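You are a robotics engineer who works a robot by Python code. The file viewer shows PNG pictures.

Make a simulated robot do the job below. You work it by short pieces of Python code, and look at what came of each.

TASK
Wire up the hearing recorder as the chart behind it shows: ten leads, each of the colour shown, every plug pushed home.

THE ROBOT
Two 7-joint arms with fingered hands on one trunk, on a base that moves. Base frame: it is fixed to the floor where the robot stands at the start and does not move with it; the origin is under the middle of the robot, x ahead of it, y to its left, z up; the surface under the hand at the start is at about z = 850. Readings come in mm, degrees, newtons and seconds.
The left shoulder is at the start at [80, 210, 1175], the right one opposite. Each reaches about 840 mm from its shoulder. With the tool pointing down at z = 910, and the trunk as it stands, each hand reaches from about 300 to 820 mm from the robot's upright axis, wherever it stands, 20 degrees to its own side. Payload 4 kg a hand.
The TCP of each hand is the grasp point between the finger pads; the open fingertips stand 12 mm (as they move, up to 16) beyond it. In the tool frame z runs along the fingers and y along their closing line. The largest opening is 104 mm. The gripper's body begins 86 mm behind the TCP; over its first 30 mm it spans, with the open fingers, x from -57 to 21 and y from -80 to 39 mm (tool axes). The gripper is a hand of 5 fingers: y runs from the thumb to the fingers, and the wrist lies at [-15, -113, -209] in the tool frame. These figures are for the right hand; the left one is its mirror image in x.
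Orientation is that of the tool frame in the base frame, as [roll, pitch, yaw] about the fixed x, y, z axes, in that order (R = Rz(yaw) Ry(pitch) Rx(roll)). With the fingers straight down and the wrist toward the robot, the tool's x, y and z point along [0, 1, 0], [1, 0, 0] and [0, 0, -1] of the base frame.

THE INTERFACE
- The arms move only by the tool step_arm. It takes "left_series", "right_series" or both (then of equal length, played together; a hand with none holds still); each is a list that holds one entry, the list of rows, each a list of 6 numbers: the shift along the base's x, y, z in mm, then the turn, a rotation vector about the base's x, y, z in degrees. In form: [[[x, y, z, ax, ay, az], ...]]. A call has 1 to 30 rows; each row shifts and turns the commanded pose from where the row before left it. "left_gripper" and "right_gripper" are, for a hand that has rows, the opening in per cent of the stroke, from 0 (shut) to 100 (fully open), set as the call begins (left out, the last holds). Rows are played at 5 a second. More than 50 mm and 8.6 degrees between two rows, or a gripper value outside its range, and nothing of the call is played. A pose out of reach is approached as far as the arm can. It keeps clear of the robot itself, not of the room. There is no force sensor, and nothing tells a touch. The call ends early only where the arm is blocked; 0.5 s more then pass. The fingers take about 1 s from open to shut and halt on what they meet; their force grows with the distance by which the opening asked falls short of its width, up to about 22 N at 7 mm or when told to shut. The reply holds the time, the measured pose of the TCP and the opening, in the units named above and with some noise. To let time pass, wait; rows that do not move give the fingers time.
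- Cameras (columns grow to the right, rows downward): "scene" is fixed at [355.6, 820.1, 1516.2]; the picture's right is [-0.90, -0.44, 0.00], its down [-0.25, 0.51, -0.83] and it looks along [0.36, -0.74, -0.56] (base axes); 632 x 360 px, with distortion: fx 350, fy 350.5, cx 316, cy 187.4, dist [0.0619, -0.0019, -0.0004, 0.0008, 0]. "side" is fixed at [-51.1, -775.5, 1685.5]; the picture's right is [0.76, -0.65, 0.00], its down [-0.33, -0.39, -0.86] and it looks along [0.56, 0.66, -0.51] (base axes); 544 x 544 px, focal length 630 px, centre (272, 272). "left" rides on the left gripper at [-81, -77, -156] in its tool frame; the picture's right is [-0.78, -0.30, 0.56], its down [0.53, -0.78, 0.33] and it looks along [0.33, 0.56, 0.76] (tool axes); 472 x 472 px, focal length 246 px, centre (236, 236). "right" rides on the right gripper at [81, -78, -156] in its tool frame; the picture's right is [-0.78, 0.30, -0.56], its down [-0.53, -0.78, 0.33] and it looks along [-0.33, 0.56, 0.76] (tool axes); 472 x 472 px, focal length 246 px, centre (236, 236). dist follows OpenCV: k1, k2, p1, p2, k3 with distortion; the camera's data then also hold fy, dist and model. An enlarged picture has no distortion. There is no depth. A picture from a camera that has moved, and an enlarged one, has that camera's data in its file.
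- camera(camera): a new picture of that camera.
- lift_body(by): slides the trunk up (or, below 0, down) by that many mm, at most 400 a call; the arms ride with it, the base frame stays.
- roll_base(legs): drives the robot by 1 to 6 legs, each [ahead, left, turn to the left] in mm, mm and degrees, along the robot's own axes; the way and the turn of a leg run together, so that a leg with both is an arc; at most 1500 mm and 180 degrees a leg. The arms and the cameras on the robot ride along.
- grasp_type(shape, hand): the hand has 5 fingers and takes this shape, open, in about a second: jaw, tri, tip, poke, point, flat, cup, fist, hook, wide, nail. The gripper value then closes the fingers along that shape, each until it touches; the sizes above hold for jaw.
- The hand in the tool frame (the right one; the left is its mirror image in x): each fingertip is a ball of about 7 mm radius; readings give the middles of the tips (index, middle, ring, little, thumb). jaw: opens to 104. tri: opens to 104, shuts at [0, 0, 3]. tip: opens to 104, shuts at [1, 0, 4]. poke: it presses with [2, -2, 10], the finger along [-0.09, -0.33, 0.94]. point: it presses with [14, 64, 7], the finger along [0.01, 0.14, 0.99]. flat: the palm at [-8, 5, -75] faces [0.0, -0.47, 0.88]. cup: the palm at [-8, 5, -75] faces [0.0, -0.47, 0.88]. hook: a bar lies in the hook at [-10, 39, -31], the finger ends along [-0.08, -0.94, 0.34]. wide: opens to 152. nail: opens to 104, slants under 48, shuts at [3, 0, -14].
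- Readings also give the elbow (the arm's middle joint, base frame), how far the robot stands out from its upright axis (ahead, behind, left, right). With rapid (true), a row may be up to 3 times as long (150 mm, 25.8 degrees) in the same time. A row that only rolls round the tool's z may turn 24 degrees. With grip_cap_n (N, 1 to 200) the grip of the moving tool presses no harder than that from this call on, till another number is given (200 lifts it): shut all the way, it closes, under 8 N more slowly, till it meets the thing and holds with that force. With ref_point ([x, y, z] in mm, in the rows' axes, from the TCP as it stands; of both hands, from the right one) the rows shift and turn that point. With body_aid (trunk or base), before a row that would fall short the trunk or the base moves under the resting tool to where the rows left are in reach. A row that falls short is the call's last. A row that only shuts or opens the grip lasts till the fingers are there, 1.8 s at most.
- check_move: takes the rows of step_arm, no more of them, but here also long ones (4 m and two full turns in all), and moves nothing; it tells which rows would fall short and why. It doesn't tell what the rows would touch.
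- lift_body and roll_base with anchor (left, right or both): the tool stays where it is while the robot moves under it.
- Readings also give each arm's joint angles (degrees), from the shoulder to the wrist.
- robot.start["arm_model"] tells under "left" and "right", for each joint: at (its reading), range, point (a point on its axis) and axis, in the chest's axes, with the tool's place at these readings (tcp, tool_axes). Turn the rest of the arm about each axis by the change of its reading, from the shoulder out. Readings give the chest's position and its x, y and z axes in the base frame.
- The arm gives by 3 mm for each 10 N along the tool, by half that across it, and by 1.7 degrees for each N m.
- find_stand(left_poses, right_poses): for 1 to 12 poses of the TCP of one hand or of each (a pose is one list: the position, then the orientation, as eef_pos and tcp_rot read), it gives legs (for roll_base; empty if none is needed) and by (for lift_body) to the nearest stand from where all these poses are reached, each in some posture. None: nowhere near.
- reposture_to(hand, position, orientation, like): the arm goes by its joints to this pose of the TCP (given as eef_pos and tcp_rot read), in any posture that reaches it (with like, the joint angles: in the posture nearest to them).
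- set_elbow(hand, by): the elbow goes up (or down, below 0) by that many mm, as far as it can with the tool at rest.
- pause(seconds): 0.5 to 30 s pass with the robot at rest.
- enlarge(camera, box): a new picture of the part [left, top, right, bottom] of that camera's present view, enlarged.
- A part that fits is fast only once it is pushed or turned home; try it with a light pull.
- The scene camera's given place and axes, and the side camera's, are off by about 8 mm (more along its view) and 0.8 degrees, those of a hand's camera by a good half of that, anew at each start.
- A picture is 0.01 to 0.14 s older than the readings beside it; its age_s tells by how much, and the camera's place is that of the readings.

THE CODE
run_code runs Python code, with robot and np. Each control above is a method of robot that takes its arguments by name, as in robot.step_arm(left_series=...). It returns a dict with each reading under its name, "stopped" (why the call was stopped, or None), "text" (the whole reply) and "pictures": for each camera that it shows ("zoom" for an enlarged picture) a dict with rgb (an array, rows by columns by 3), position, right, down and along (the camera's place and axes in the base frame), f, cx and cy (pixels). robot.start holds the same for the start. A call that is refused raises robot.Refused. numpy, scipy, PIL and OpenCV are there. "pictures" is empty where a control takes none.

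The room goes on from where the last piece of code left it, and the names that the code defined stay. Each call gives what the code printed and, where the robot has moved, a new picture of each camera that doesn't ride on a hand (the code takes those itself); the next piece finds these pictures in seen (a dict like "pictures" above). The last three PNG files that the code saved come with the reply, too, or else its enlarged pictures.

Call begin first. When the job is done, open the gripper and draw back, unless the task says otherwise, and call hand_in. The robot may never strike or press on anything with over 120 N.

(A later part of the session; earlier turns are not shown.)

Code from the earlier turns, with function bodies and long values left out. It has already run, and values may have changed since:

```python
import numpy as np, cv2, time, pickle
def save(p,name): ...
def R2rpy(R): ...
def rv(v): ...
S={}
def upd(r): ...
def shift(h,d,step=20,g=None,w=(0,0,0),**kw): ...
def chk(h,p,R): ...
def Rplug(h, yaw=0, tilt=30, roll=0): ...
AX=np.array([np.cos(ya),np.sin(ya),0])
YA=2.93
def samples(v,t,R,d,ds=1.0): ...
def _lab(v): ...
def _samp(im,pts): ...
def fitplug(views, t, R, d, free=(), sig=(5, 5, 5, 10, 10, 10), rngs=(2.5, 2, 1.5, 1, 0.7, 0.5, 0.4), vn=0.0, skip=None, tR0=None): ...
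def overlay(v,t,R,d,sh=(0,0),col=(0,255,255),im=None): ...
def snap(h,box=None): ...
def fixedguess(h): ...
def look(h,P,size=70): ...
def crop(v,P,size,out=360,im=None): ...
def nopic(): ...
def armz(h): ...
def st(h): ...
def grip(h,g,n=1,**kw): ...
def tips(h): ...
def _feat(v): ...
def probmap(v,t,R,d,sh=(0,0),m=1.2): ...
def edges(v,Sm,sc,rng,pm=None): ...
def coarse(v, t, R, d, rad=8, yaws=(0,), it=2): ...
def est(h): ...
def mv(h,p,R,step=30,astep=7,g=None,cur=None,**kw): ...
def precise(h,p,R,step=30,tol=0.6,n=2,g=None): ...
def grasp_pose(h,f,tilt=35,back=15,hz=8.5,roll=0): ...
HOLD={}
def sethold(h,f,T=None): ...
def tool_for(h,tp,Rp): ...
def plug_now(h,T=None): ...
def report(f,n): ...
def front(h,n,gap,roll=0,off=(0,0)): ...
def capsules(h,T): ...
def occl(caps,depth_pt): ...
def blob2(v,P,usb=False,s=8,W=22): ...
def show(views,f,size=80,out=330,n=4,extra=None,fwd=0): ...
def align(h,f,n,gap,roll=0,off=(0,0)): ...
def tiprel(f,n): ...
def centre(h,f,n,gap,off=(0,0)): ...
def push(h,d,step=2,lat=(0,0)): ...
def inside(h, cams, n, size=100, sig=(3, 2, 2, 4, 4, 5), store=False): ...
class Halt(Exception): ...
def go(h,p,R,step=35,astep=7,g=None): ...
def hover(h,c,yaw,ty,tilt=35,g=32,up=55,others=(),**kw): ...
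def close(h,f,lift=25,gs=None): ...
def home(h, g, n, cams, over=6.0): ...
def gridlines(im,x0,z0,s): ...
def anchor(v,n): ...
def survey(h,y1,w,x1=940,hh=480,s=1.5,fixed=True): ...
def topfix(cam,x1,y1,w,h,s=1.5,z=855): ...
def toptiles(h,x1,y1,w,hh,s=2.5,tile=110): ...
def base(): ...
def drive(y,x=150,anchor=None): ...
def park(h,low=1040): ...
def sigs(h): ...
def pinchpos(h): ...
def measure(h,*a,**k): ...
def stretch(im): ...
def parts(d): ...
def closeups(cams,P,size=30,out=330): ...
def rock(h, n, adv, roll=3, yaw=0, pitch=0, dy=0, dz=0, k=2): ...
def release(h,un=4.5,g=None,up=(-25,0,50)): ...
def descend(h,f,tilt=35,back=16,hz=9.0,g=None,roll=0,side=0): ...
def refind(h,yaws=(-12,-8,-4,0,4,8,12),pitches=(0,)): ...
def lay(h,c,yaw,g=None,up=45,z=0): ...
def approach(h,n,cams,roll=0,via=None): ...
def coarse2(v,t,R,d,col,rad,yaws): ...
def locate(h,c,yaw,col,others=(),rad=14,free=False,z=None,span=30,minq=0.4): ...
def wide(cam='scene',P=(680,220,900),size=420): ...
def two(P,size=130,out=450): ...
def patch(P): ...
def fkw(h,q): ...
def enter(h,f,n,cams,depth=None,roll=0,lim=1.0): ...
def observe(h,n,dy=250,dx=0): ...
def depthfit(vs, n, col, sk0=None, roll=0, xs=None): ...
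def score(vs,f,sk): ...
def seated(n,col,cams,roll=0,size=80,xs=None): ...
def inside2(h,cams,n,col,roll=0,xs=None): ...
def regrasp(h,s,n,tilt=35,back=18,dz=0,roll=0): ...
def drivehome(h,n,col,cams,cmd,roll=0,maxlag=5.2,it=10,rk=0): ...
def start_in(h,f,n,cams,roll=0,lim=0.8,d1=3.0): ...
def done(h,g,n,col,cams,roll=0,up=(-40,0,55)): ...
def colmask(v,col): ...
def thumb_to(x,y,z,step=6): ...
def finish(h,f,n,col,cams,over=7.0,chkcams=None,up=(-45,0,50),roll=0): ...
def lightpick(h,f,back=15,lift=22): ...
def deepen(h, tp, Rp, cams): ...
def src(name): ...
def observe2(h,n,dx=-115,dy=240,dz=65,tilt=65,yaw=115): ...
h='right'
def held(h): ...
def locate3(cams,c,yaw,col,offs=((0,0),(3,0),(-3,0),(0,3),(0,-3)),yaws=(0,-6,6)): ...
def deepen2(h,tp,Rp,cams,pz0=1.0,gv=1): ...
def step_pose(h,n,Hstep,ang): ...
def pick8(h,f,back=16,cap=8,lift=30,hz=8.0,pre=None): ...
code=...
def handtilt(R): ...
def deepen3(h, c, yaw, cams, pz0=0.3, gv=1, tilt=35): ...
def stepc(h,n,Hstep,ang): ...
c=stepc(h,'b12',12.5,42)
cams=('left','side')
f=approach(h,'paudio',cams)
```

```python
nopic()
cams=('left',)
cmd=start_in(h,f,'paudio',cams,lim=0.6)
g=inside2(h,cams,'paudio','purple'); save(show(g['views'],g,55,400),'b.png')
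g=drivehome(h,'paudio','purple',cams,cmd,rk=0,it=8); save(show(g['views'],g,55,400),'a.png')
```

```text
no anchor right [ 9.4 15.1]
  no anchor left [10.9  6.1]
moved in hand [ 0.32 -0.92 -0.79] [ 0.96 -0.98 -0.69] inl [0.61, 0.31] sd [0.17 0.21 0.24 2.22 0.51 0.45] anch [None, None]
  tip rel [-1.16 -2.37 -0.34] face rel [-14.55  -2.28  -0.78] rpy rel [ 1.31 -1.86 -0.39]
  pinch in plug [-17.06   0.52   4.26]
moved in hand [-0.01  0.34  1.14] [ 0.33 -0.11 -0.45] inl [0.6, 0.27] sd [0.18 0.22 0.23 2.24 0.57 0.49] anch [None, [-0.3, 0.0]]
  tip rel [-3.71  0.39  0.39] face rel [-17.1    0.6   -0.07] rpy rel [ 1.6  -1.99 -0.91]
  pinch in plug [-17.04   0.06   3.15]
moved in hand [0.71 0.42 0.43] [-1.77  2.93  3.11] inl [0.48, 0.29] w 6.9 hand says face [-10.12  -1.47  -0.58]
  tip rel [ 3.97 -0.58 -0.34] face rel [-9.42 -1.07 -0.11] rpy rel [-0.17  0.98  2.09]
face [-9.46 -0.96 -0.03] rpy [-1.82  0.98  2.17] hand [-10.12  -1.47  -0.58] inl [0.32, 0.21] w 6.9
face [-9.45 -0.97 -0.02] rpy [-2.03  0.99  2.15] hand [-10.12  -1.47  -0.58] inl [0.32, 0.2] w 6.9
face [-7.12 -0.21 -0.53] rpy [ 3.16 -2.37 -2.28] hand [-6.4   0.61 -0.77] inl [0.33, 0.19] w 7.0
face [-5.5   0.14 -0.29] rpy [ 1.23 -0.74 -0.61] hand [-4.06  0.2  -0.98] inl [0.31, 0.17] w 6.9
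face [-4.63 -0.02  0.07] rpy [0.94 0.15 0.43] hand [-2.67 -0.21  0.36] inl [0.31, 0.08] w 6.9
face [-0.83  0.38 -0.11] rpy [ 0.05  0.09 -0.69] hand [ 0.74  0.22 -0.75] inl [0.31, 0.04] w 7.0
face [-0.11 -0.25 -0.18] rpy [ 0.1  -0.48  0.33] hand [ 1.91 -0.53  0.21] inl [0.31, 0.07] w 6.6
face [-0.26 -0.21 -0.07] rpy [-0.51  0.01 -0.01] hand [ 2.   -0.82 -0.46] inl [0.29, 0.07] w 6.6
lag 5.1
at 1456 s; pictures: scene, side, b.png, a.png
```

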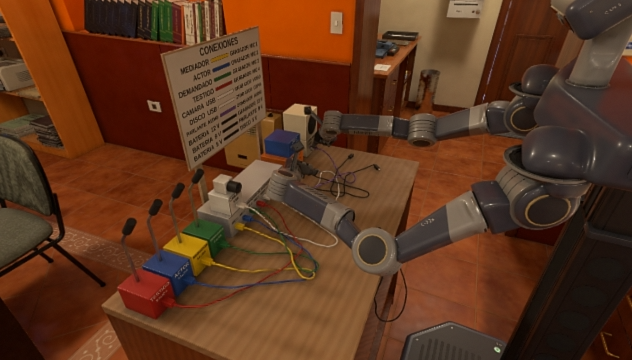

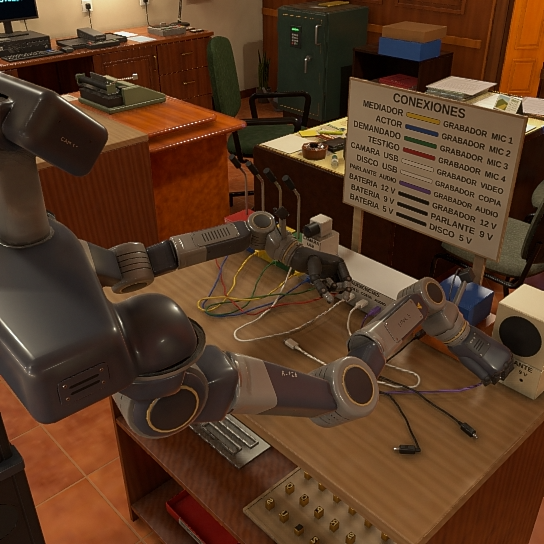

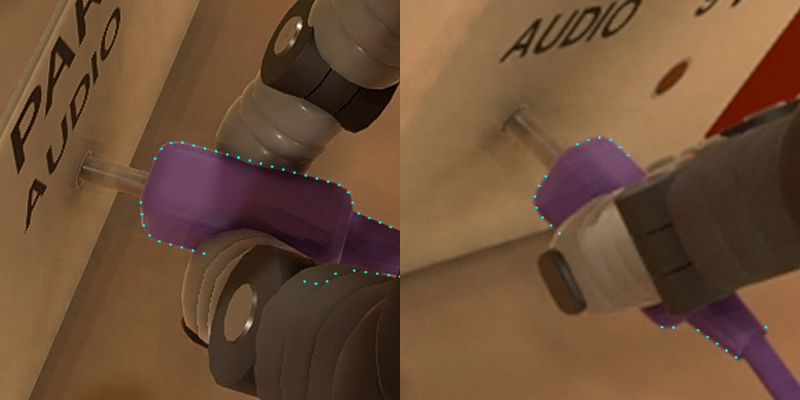

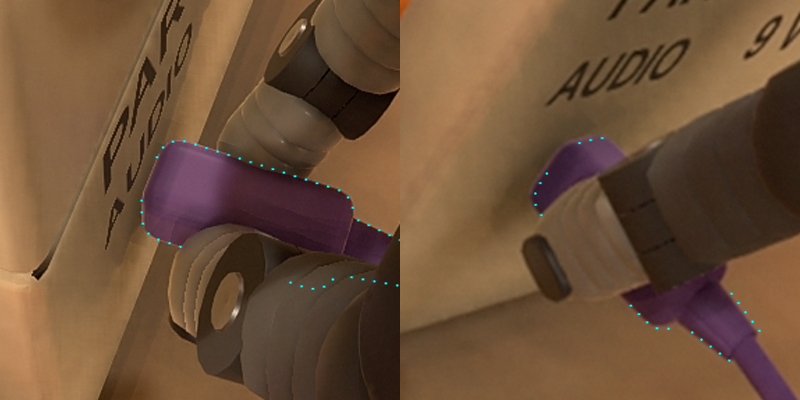

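```python
nopic()
s=done(h,g,'paudio','purple',('left','side'),up=(-70,0,80))
shift(h,[-60,-40,40],step=30); park(h); shift('left',[-60,60,50],step=30)
save(topfix('side',980,100,600,500,1.6),'b.png')
```

```text
paudio face rel [ 0.31 -0.07  0.4 ] rpy [ 2.92  0.16 -0.04] inl [0.58, 0.62]
right [ 601.1 -494.7 1019.8] q [81, 51, -40, 105, 46, -94, 39] elbow [257, -454, 974] armz 329 w 19.3
at 1467 s; pictures: scene, side, a.png, b.png
```

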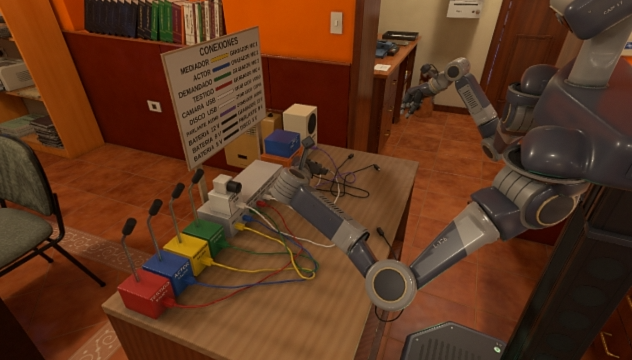

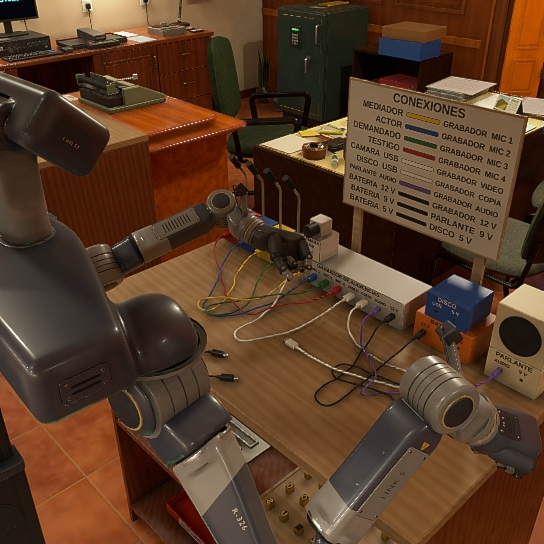

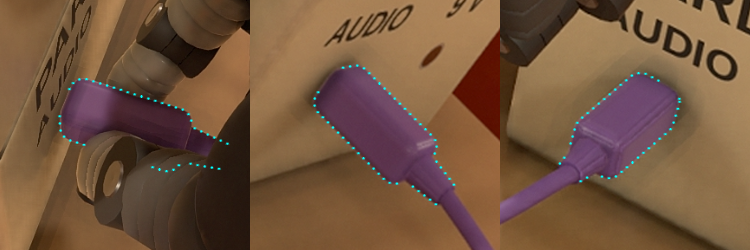

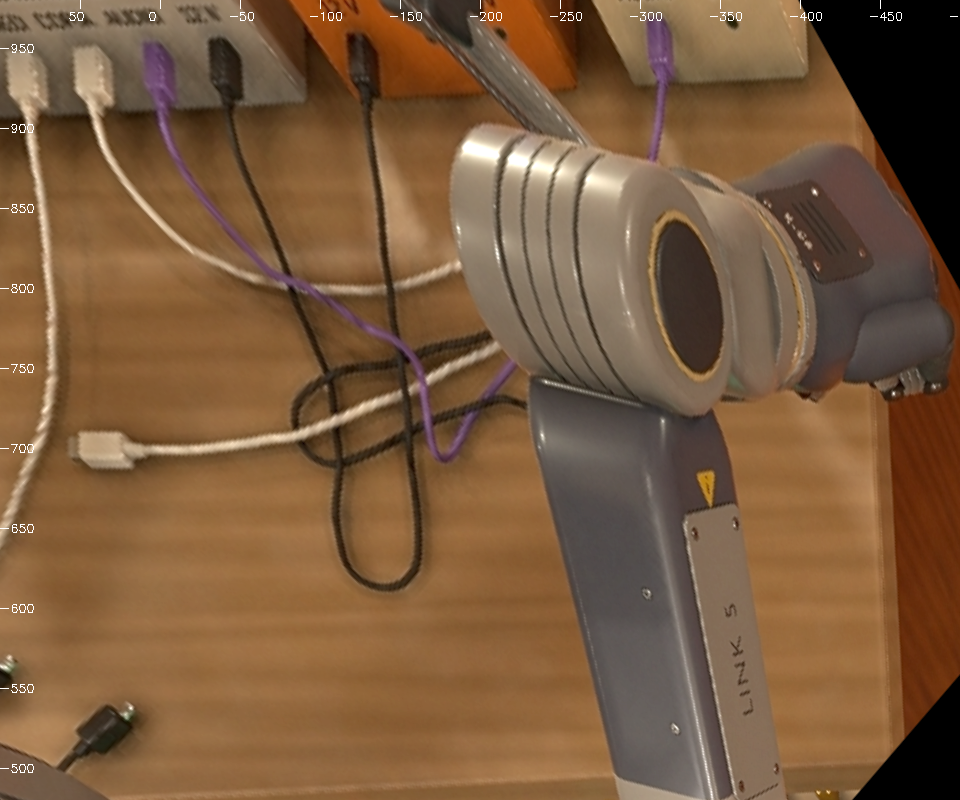

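```python
nopic()
go(h,[640,-150,1080],Rplug(h,70,35),step=35); upd(robot.pause(seconds=0.5)); st(h)
save(topfix('side',980,-60,440,450,2.0),'b.png')
```

```text
right [ 638.7 -147.7 1078.8] q [42, 59, -48, 121, 45, -98, 76] elbow [406, -411, 1014] armz 212 w 19.3
at 1470 s; pictures: scene, side, a.png, b.png
```

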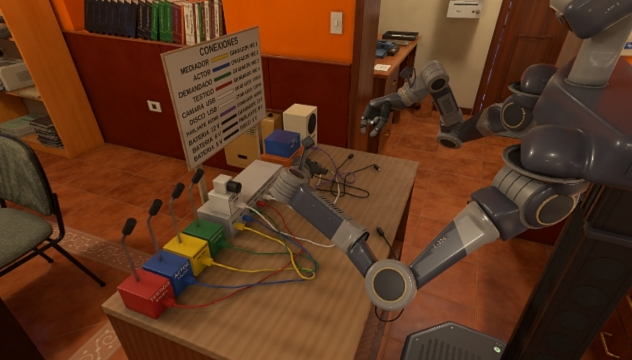

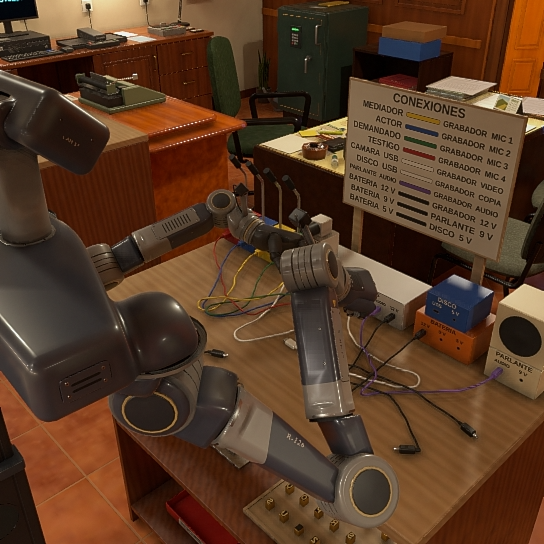

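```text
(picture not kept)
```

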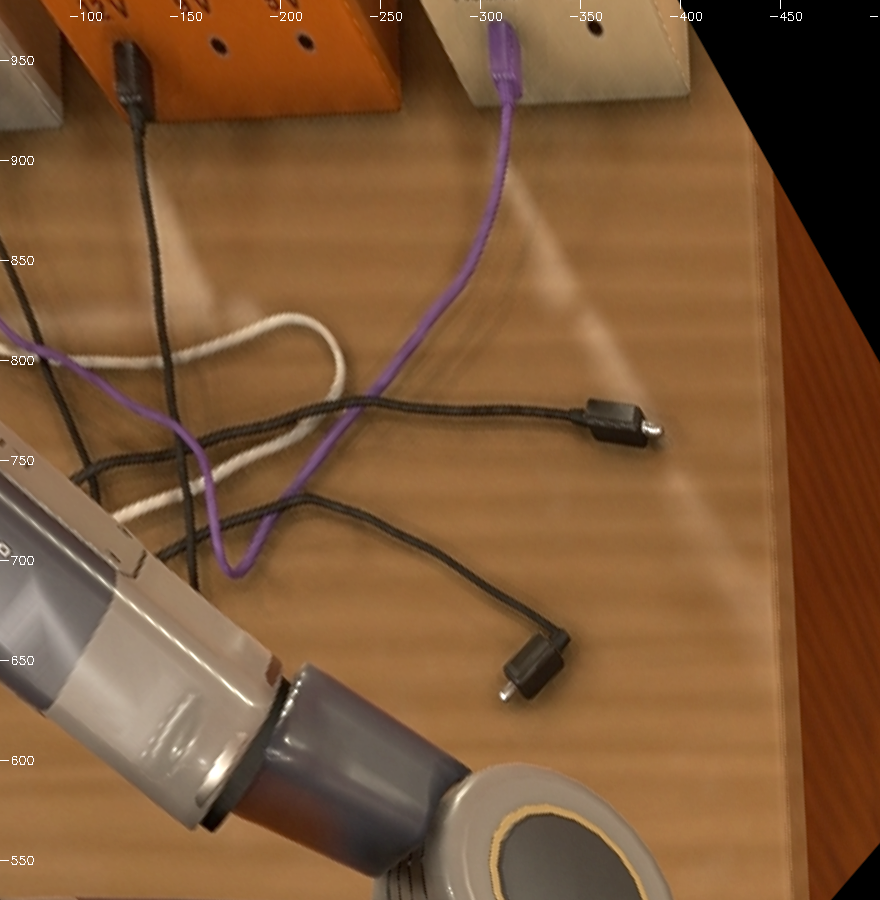

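```python
nopic()
w=locate3(('side',),(647,-327),140,'black',offs=((0,0),(3,0),(-3,0),(0,3),(0,-3)),yaws=(0,-6,6)); save(show(w['views'],w,90,400),'a.png')
for dx,dy in((0,0),(0,100),(0,200),(80,100),(80,200),(0,300)):
    for yaw in(140,):
        t=chk(h,[647+dx,-327+dy,860],Rplug(h,yaw,35))['text']; print(dx,dy,yaw,t[:160].replace('\n',' '))
print(robot.start['arm_model']['right'].keys() if isinstance(robot.start['arm_model']['right'],dict) else '')
print([ (k,v) for k,v in S.items() if 'out' in k or 'stand' in k])
```

```text
plug [ 646.09 -327.49  855.82] rpy [  0.04  -0.08 135.49] inl [0.66]
0 0 140 every row is in reach right fingertips at the last pose, as now bent (base frame): [[657.0, -314.0, 857.0], [671.0, -354.0, 894.0], [683.0, -368.0, 891.0], [692
0 100 140 every row is in reach right fingertips at the last pose, as now bent (base frame): [[657.0, -214.0, 857.0], [671.0, -254.0, 894.0], [683.0, -268.0, 891.0], [692
0 200 140 every row is in reach right fingertips at the last pose, as now bent (base frame): [[657.0, -114.0, 857.0], [671.0, -154.0, 894.0], [683.0, -168.0, 891.0], [692
80 100 140 every row is in reach right fingertips at the last pose, as now bent (base frame): [[737.0, -214.0, 857.0], [751.0, -254.0, 894.0], [763.0, -268.0, 891.0], [772
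80 200 140 every row is in reach right fingertips at the last pose, as now bent (base frame): [[737.0, -114.0, 857.0], [751.0, -154.0, 894.0], [763.0, -168.0, 891.0], [772
0 300 140 every row is in reach right fingertips at the last pose, as now bent (base frame): [[657.0, -14.0, 857.0], [671.0, -54.0, 894.0], [683.0, -68.0, 891.0], [692.0,
dict_keys(['at', 'range', 'point', 'axis', 'slides', 'tcp', 'tool_axes'])
[('stands out', [638.0, 270.0, 443.0, 462.0]), ("right joints allow a turn about the tool's z of", [100.0, -230.0]), ("left joints allow a turn about the tool's z of", [70.0, -120.0])]
at 1470 s; pictures: scene, side, a.png
```

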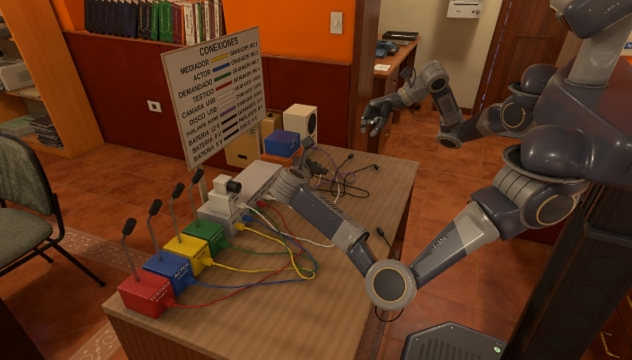

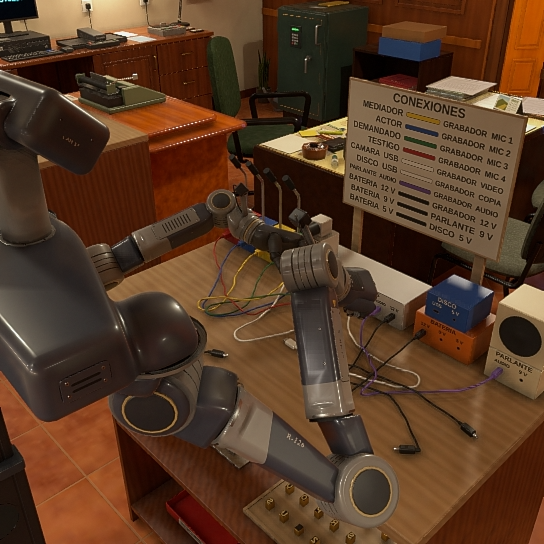

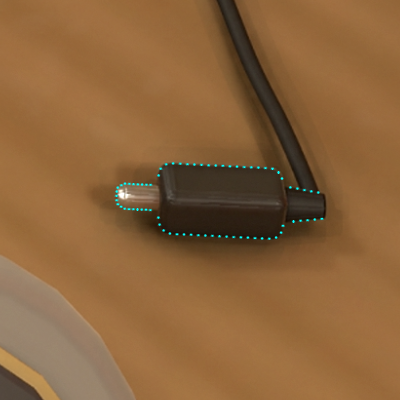

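```python
nopic()
go(h,[640,-330,1000],Rplug(h,120,35),step=30)
f=hover(h,(646,-327.5),135.5,'black',g=25,up=55,minq=0.25); save(show(f['views'],f,90,400),'b.png'); st(h)
f=pick8(h,f,back=16,lift=28); print(pinchpos(h)); 
w=locate3(('side',),(767,-368),-100,'black',offs=((0,0),(3,0),(-3,0),(0,3),(0,-3)),yaws=(0,-6,6))
save(np.hstack([show(f['views'],f,70,330),show(w['views'],w,70,330)]),'a.png')
```

```text
plug [ 645.97 -327.49  855.9 ] rpy [  0.32   0.05 134.97] inl [0.72] coarse 0.84
right [ 633.1 -350.9  912.6] q [54, 58, -44, 54, 87, -106, -40] elbow [365, -440, 1006] armz 171 w 24.2
down err [-0.88  0.99 -1.52]
w 10.4
refind [ 1.14  2.07 -0.02] [0.59 0.22 1.74] [0.36]
[-18.29  -1.26   2.79]
plug [ 769.48 -364.17  855.88] rpy [   0.      0.06 -101.64] inl [0.03]
at 1482 s; pictures: scene, side, b.png, a.png
```

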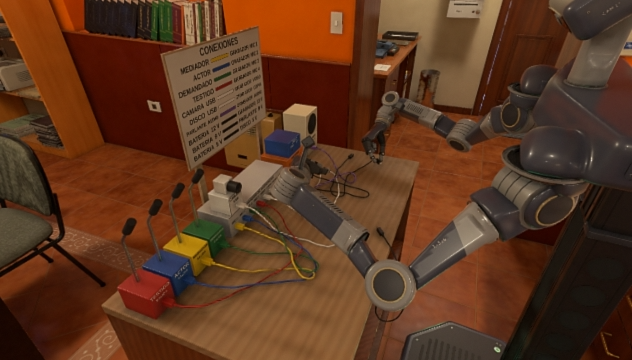

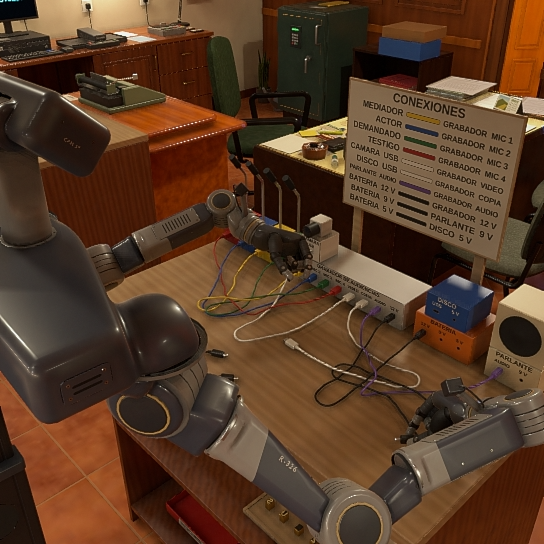

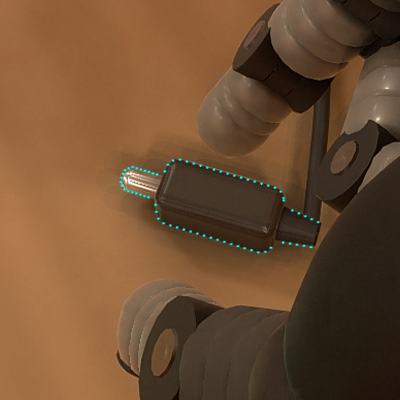

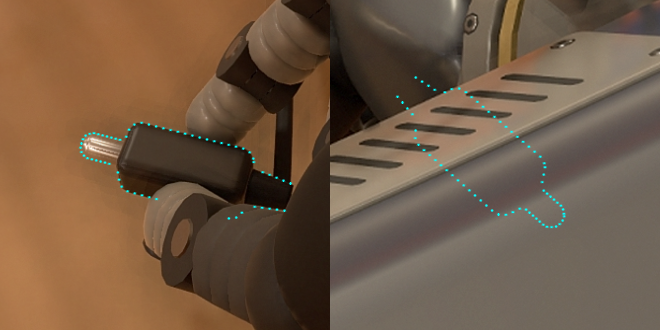

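```python
nopic()
shift(h,[0,0,20],step=10); go(h,[738,-425,915],Rplug(h,85,35),step=12,astep=5); upd(robot.pause(seconds=0.5)); held(h)
w=locate3((h,),(767,-368),-100,'black',offs=((0,0),(3,0),(-3,0),(0,3),(0,-3)),yaws=(0,-6,6))
f=refind(h,yaws=(-8,-4,0,4,8),pitches=(0,-6))
save(np.hstack([show(f['views'],f,70,400),show(w['views'],w,120,400)]),'a.png')
```

```text
plug [ 765.66 -365.24  855.84] rpy [  0.    -0.03 -91.8 ] inl [0.22]
refind [ 0.11 -0.43 -0.08] [-0.26  0.32  1.12] [0.37]
at 1486 s; pictures: scene, side, a.png
```

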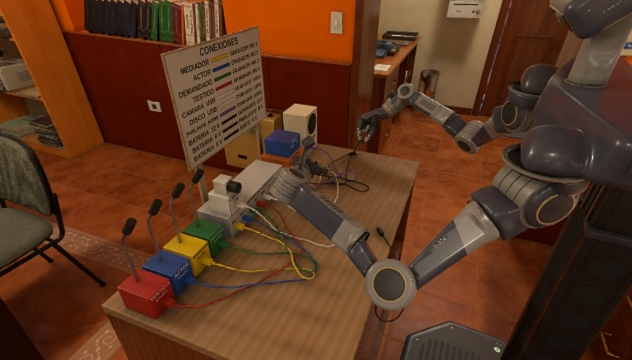

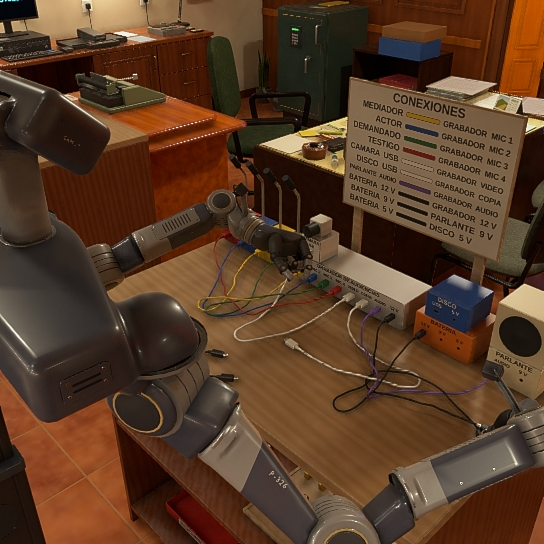

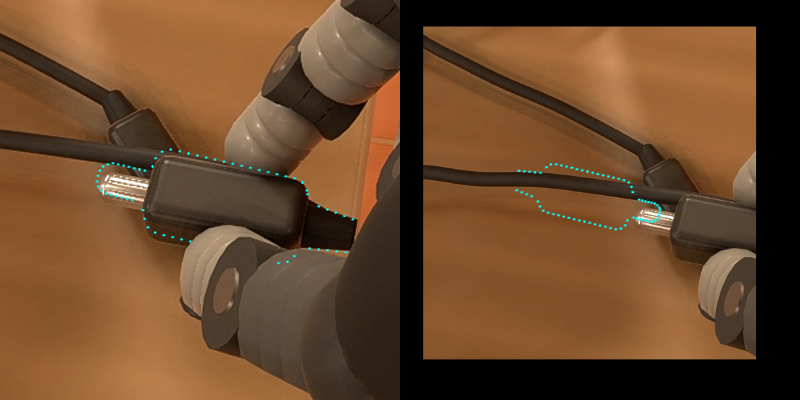

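```python
nopic()
go(h,[730,-370,955],Rplug(h,80,35),step=12,astep=5); go(h,[760,-290,965],Rplug(h,20,35),step=12,astep=5); go(h,[830,-205,945],Rplug(h,15,35),step=12,astep=5); upd(robot.pause(seconds=0.5)); held(h)
f=refind(h,yaws=(-8,-4,0,4,8),pitches=(0,-6,6)); f=measure(h,('left','scene'),sig=(2,2,2,3,4,5))
save(show(f['views'],f,110,330),'a.png'); save(topfix('side',980,-60,440,400,1.8),'b.png')
```

```text
refind [-0.82  0.95 -1.69] [0.45 6.24 0.51] [0.62]
moved in hand [ 0.75 -0.84 -1.84] [ 0.62 -2.37  1.41] inl [0.66, 0.33, 0.22] sd [0.22 0.37 0.31 1.96 0.57 0.51] anch []
  pinch in plug [-18.56   0.1    5.15]
at 1495 s; pictures: scene, side, a.png, b.png
```

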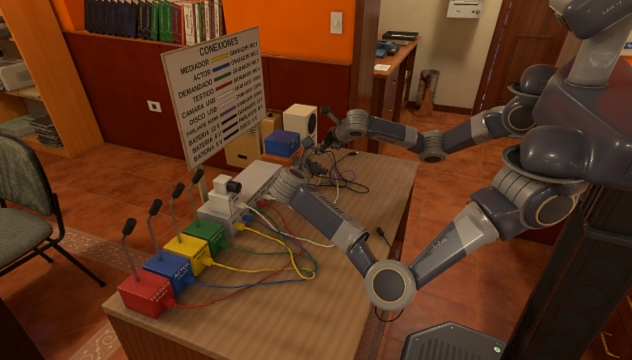

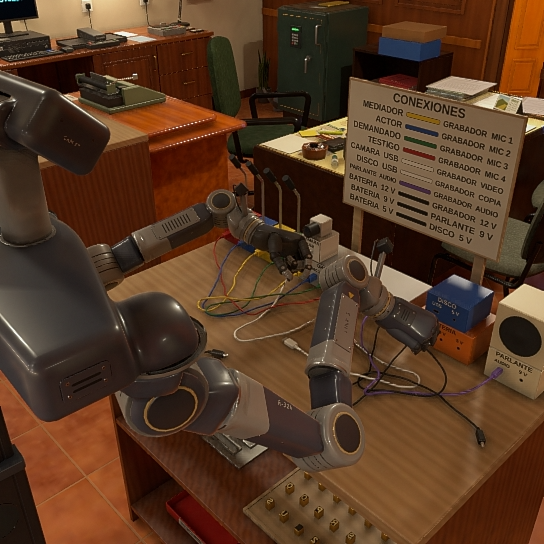

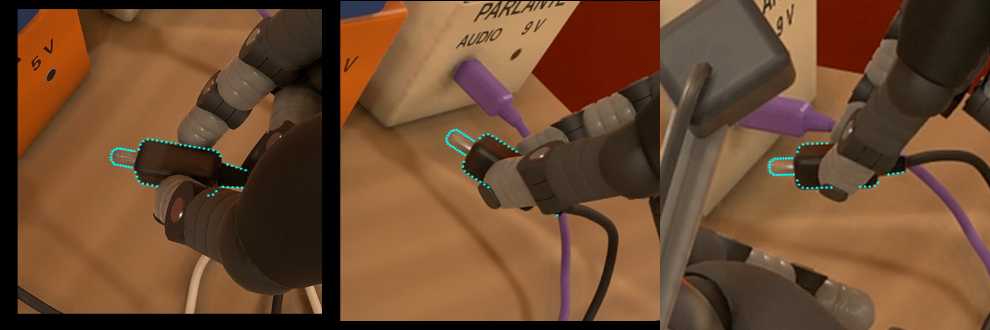

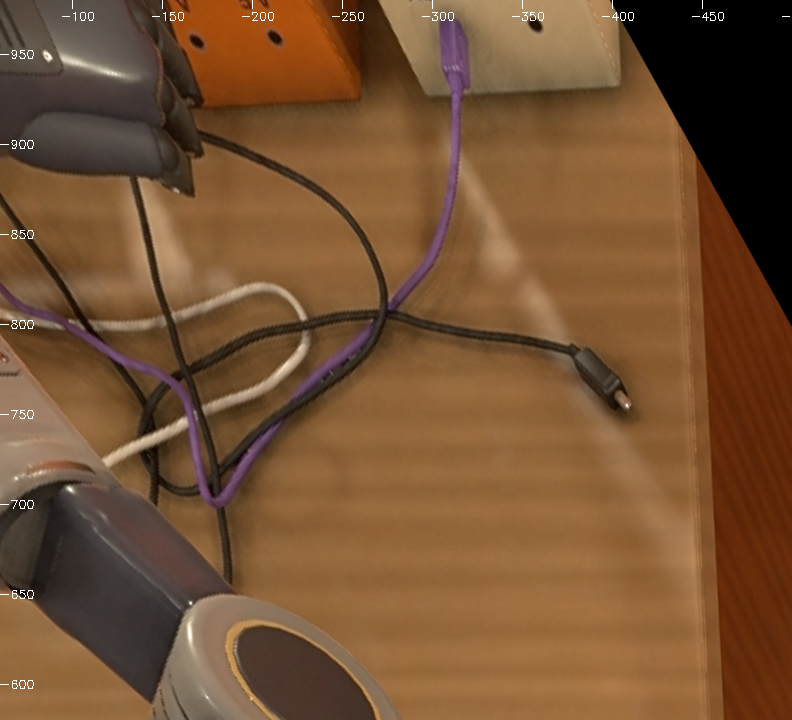

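```python
nopic()
c=stepc(h,'b12',12.5,45)
go(h,c+[-25,-20,35],Rplug(h,YA+45,37),step=12,astep=5)
f=deepen3(h,c+AX*0.5,YA+45,('left',),tilt=39,pz0=0.0)
```

```text
pinch from panel 24.1
refind [-0.58  0.61 -0.11] [-0.21  0.89  1.7 ] [0.44]
moved in hand [ 0.37 -0.78 -1.91] [ 0.56  2.86 -1.17] inl [0.46, 0.34] sd [0.32 0.43 0.51 2.32 0.82 0.61] anch []
  pinch in plug [-18.77   0.46   5.96]
pitch 4.2 pinch 6.0 move [-0.69  1.35 -5.11]
refind [-1.14  1.25 -0.09] [ 0.1  -1.12 -2.32] [0.54]
moved in hand [-0.23  0.1   0.02] [ 0.23 -2.01  0.86] inl [0.48, 0.51] sd [0.24 0.38 0.43 2.26 0.79 0.62] anch []
  pinch in plug [-17.58  -0.82   1.77]
resting rpy [ 0.32 -3.13 46.46]
refind [-0.11 -0.34 -0.01] [0.1  0.97 0.54] [0.47]
moved in hand [ 0.02 -0.18 -0.59] [0.28 0.12 0.11] inl [0.48, 0.4] sd [0.23 0.4  0.45 1.96 0.91 0.69] anch []
  pinch in plug [-18.05  -0.23   2.29]
[ 0.85 -1.9  47.15] hand tilt 38.615973987792216
at 1508 s; pictures: scene, side, a.png
```

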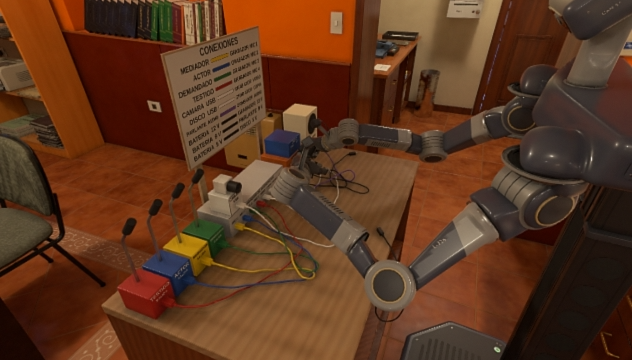

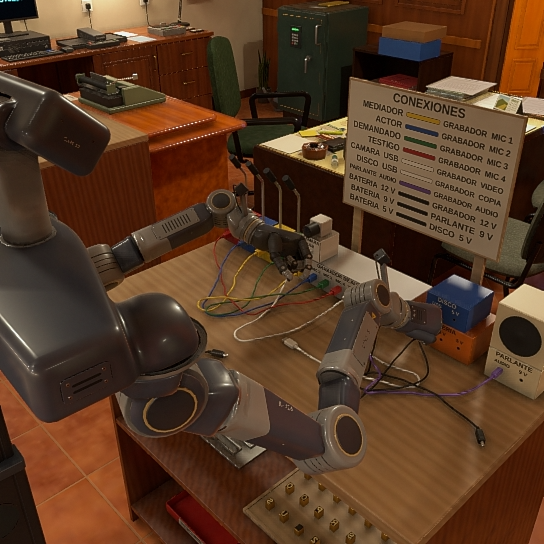

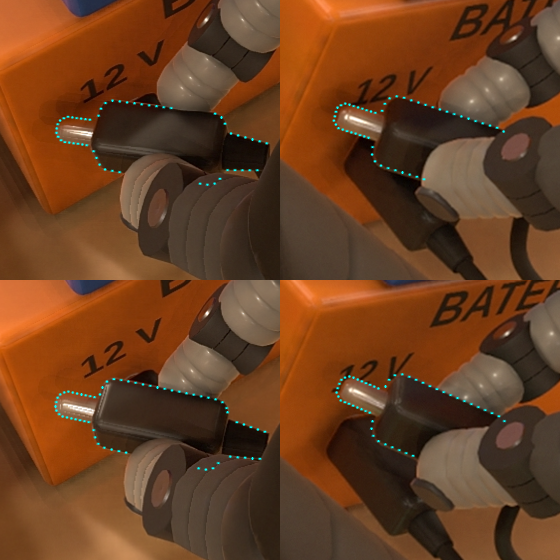

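```python
nopic()
shift(h,[-40,-25,8],step=15); go(h,[850,-195,920],Rplug(h,20,36),step=15,astep=5)
drive(100,x=150,anchor='right'); held(h); st(h)
go(h,*front(h,'b9',40,0,(0,18)),step=18,astep=5)
observe2('left','b9',dx=-160,dy=300,dz=95)
cams=('left',)
f=approach(h,'b9',cams); save(show(f['views'],f,60,400),'a.png')
```

```text
base [148.8 102.4   0.1]
right [ 850.8 -194.   920.5] q [29, 51, -47, 72, -1, -74, 100] elbow [414, -228, 976] armz 131 w 6.1
left [765.2 109.3 977.5] q [22, 60, -52, 49, 108, -64, 0] elbow [458, 426, 1014] armz 164 w 18.4
refind [ 1.39 -0.41  0.19] [ 0.6  -0.3   1.18] [0.55]
moved in hand [-0.21  0.31  0.39] [ 0.46  0.48 -0.07] inl [0.61, 0.4] sd [0.16 0.24 0.25 2.28 1.21 0.77] anch [[0.6, 0.2], [0.8, 0.0]]
  tip rel [-9.3   0.86  0.08] face rel [-18.5    0.82   0.18] rpy rel [0.36 0.61 0.22]
  pinch in plug [-19.22   0.27   1.64]
moved in hand [-0.14  0.26  0.44] [0.4  0.01 0.17] inl [0.59, 0.31] sd [0.17 0.24 0.25 2.15 1.3  0.81] anch [[0.5, -0.9], [0.8, 0.0]]
  tip rel [-5.16 -0.17 -0.43] face rel [-14.36  -0.22  -0.44] rpy rel [ 0.42 -0.02  0.33]
  pinch in plug [-19.08   0.08   1.2 ]
right [ 889.8 -190.9  884.3] q [10, 59, -45, 42, -15, -78, 127] elbow [472, -166, 1011] armz 161 w 8.1
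at 1521 s; pictures: scene, side, a.png
```

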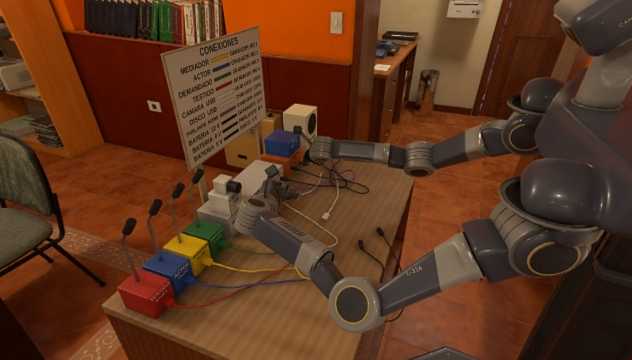

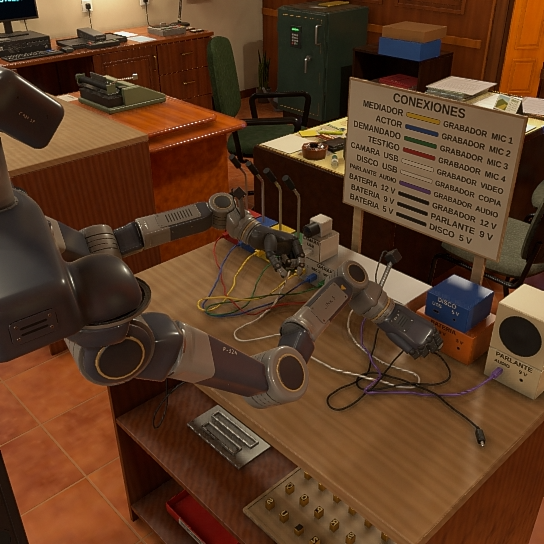

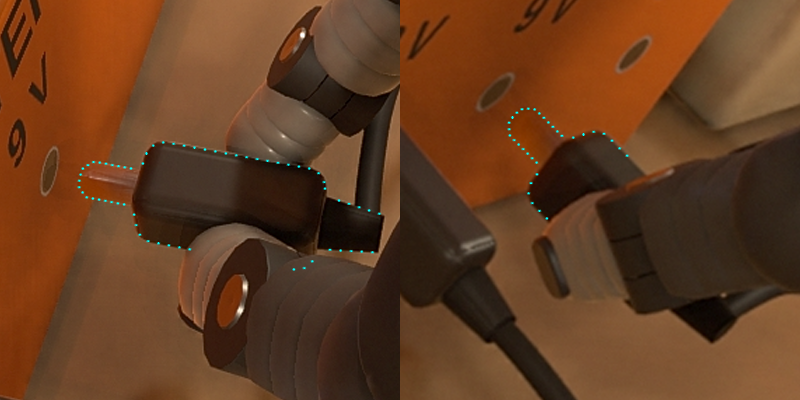

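```python
nopic()
cmd=start_in(h,f,'b9',cams,lim=0.7)
g=inside2(h,cams,'b9','black'); save(show(g['views'],g,55,400),'b.png')
g=drivehome(h,'b9','black',cams,cmd,rk=0,it=8); save(show(g['views'],g,55,400),'a.png')
```

```text
moved in hand [-0.29 -1.   -0.94] [ 0.3  -0.95 -4.36] inl [0.44, 0.27] sd [0.17 0.27 0.29 2.2  0.83 0.8 ] anch [[-0.1, -0.1], [0.9, -0.0]]
  tip rel [-2.61 -1.43  0.01] face rel [-11.79  -0.78  -0.14] rpy rel [ 0.84 -0.96 -4.04]
  pinch in plug [-18.78  -0.34   2.45]
  no anchor left [10.1  8.4]
moved in hand [-1.22  0.53  0.3 ] [-0.05  0.88  1.2 ] inl [0.43, 0.3] sd [0.2  0.26 0.3  2.28 0.76 0.67] anch [[0.0, 0.4], None]
  tip rel [-2.62  0.52  0.23] face rel [-11.81   0.97   0.23] rpy rel [ 0.74 -0.02 -2.82]
  pinch in plug [-17.61  -0.5    1.88]
moved in hand [-0.38  0.45  0.77] [-1.21  0.33  0.44] inl [0.33, 0.09] w 8.9 hand says face [-7.6   0.29 -0.12]
  tip rel [1.24 0.34 0.59] face rel [-7.95  0.75  0.65] rpy rel [-0.35  0.4  -2.52]
face [-7.89  0.48  0.2 ] rpy [-2.61  0.54 -2.23] hand [-7.6   0.29 -0.12] inl [0.28, 0.06] w 8.9
face [-7.9   0.48  0.19] rpy [-2.46  0.58 -2.27] hand [-7.6   0.29 -0.12] inl [0.29, 0.07] w 8.9
face [-5.56  0.4   0.43] rpy [-2.82 -0.87 -0.49] hand [-5.01 -0.28 -0.46] inl [0.29, 0.11] w 8.3
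face [-4.46 -0.1   0.35] rpy [-3.57  0.38  2.22] hand [-3.08 -1.21 -0.09] inl [0.29, 0.05] w 8.3
face [-0.05  0.41  0.43] rpy [-0.4   1.25 -1.02] hand [0.69 0.28 0.17] inl [0.34, 0.09] w 8.1
face [-0.33 -0.01  0.54] rpy [-0.24  1.13 -0.69] hand [ 0.71 -0.5  -0.07] inl [0.32, 0.11] w 8.1
lag 5.2
at 1535 s; pictures: scene, side, b.png, a.png
```

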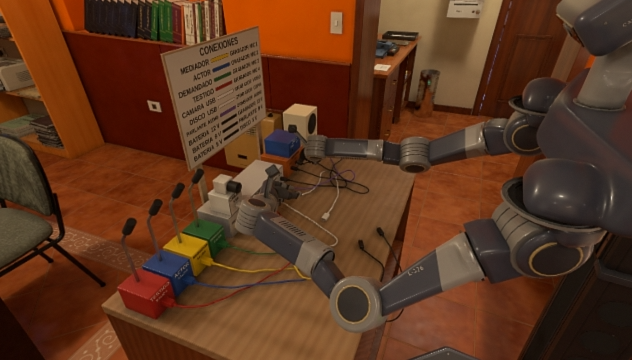

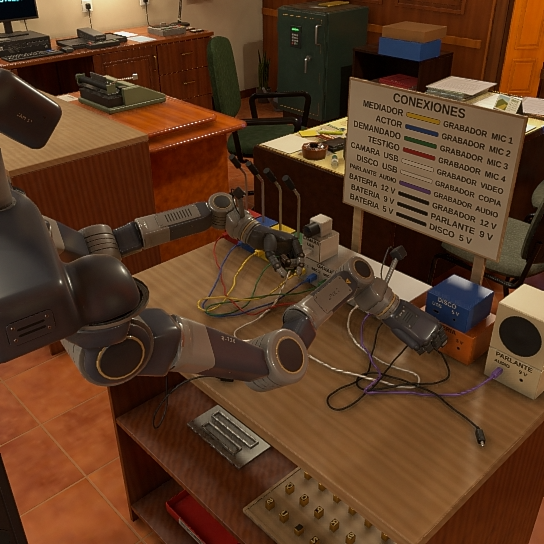

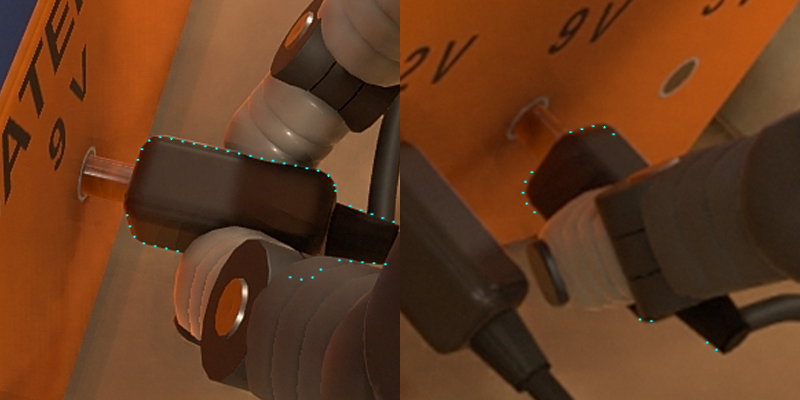

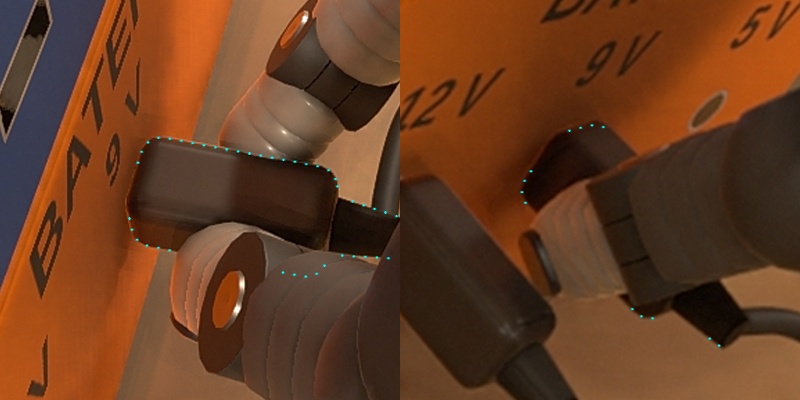

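```python
nopic()
s=done(h,g,'b9','black',('left','side'),up=(-40,0,90))
shift(h,[-120,60,60],step=30); shift('left',[-60,60,50],step=30)
save(topfix('side',980,-60,440,450,2.0),'b.png')
```

```text
b9 face rel [ 0.04 -0.11  0.17] rpy [-6.25  0.18  0.01] inl [0.61, 0.66]
at 1543 s; pictures: scene, side, a.png, b.png
```

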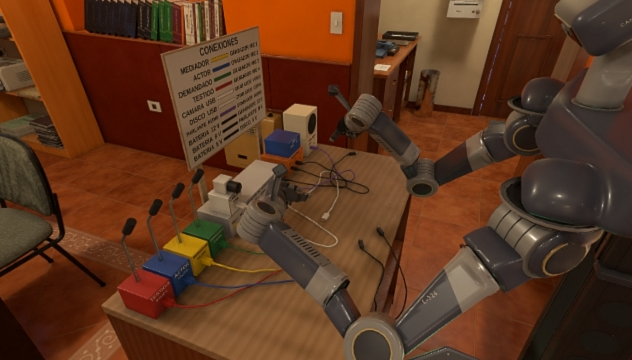

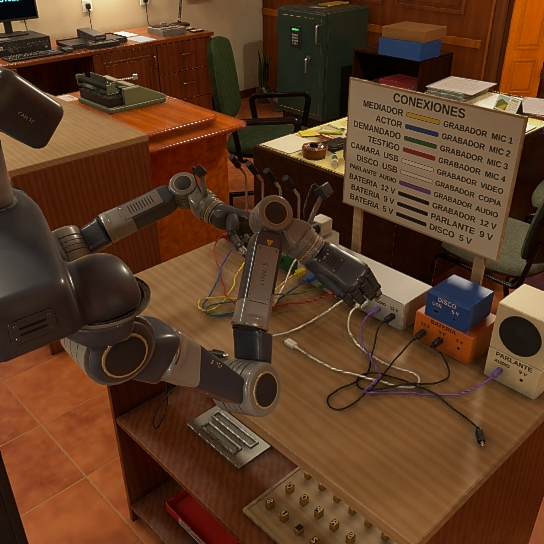

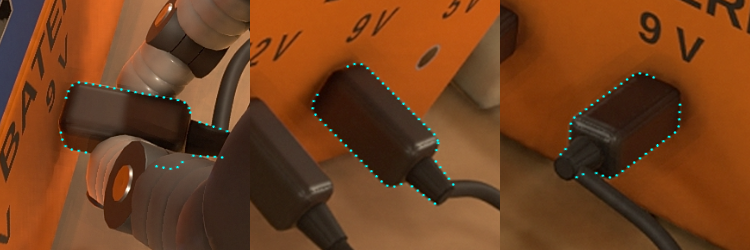

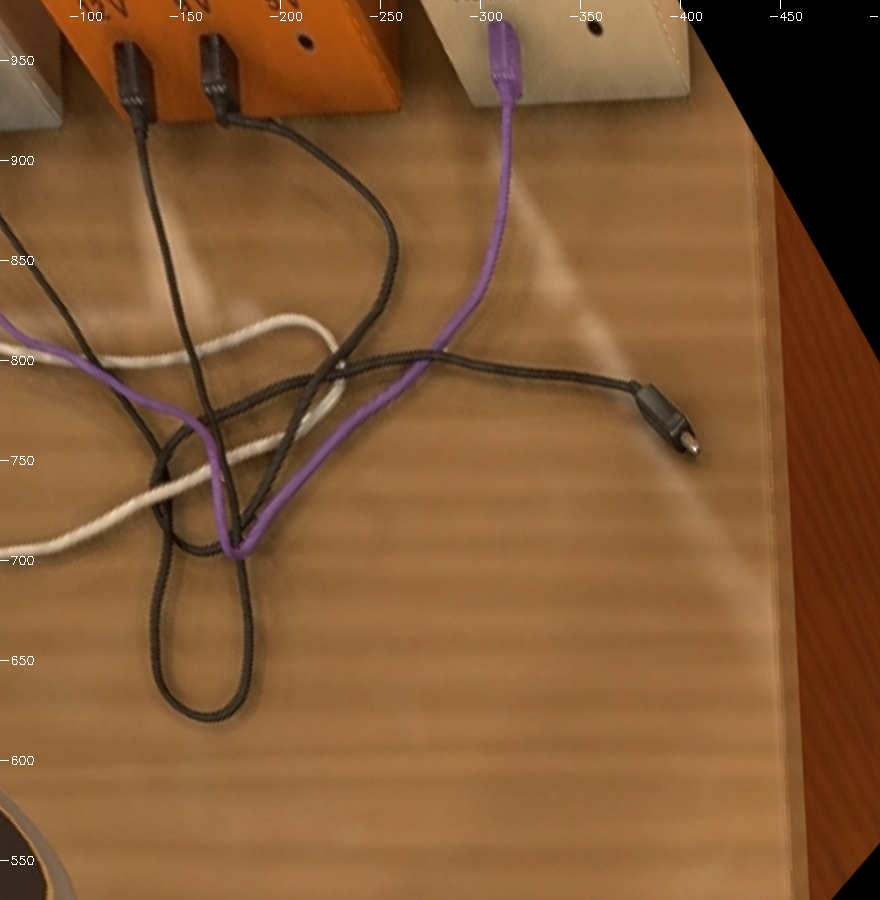

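```python
nopic()
w=locate3(('side',),(772,-392),-140,'black',offs=((0,0),(3,0),(-3,0),(0,3),(0,-3)),yaws=(0,-6,6)); save(show(w['views'],w,90,400),'b.png')
by=base()[1]
go('left',[690,by+290,1030],Rplug('left',-120,40),step=30)
go('right',[690,by-130,1040],Rplug('right',110,55),step=30,g=18); st('left'); st('right')
drive(-680,x=140); st('left'); st('right')
```

```text
plug [ 769.9  -393.    855.83] rpy [  -0.15   -0.02 -134.61] inl [0.68]
left [ 690.7  393.6 1030.9] q [54, 73, -53, 58, 105, -93, -14] elbow [384, 553, 1074] armz 241 w 18.4
right [ 688.6  -28.1 1039.9] q [20, 46, -3, 80, 67, -100, 13] elbow [417, -175, 956] armz 116 w 19.0
base [ 135.5 -682.6   -0.2]
left [ 678.4 -392.2 1031.3] q [54, 73, -53, 58, 105, -93, -14] elbow [369, -232, 1073] armz 246 w 18.4
right [ 675.7 -812.7 1037.5] q [20, 46, -3, 80, 67, -100, 13] elbow [408, -965, 955] armz 125 w 19.0
at 1555 s; pictures: scene, side, a.png, b.png
```

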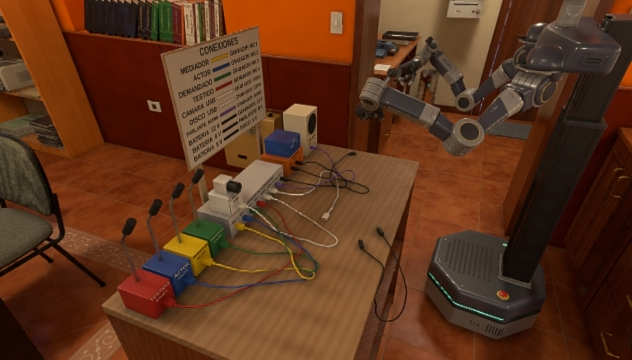

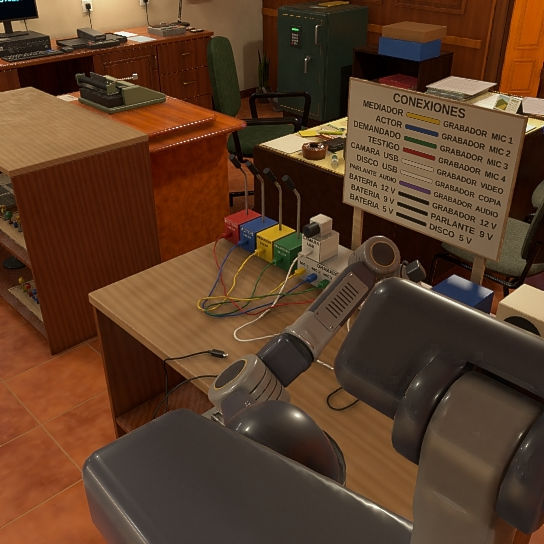

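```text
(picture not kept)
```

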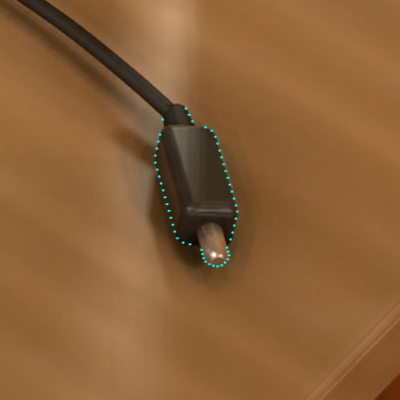

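```python
nopic()
h='left'
f=hover(h,(770,-393),-135,'black',g=25,up=55,minq=0.2,free=True,others=('right',)); save(show(f['views'],f,80,400),'a.png'); st(h)
```

```text
Traceback (most recent call last):
  File "code191", line 3, in <module>
    f=hover(h,(770,-393),-135,'black',g=25,up=55,minq=0.2,free=True,others=('right',)); save(show(f['views'],f,80,400),'a.png'); st(h)
Halt: not in reach: left hand would fall short: row 2 (row 2: joint 4 at its end (1 is at the shoulder); short by 29.0 mm and 3.0 degrees; no clear posture reaches the last pose from here; it does with the base 100.0 mm ahead and 0.0 to the left; it does with the tool turned by [21.0, -21.0, 0.0] degrees about the base axes; with body_aid the robot looks for a place from which the rows are in reach)
left fingertips at the last pose, as now bent (base frame): [[768.0, -384.0, 910.0], [779.0, -344.0, 946.0], [790.0,
at 1555 s; pictures: scene, side, a.png
```

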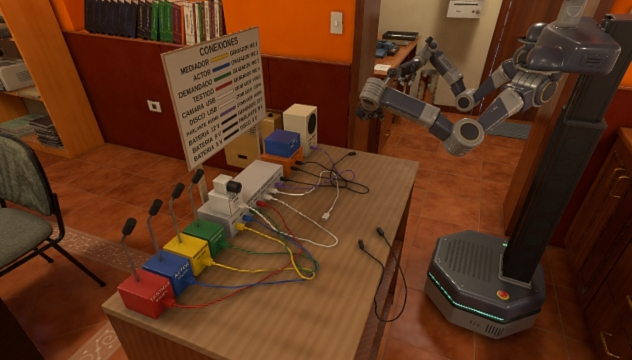

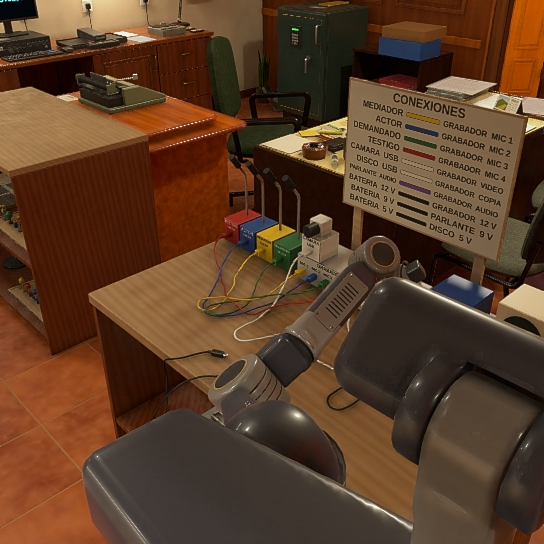

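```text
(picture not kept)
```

```python
nopic()
shift('left',[-40,30,0],step=30)
drive(-725,x=235)
f=hover(h,(770,-393),-135,'black',g=25,up=55,minq=0.2,free=True,others=('right',)); save(show(f['views'],f,80,400),'a.png'); st(h)
```

```text
base [ 236.6 -725.2    0.2]
plug [ 770.75 -392.49  856.78] rpy [  -2.14    0.01 -134.46] inl [0.8, 0.67] coarse 0.8
left [ 758.9 -371.4  912.1] q [49, 70, -57, 34, 100, -100, -49] elbow [485, -290, 1062] armz 212 w 24.1
at 1561 s; pictures: scene, side, a.png
```

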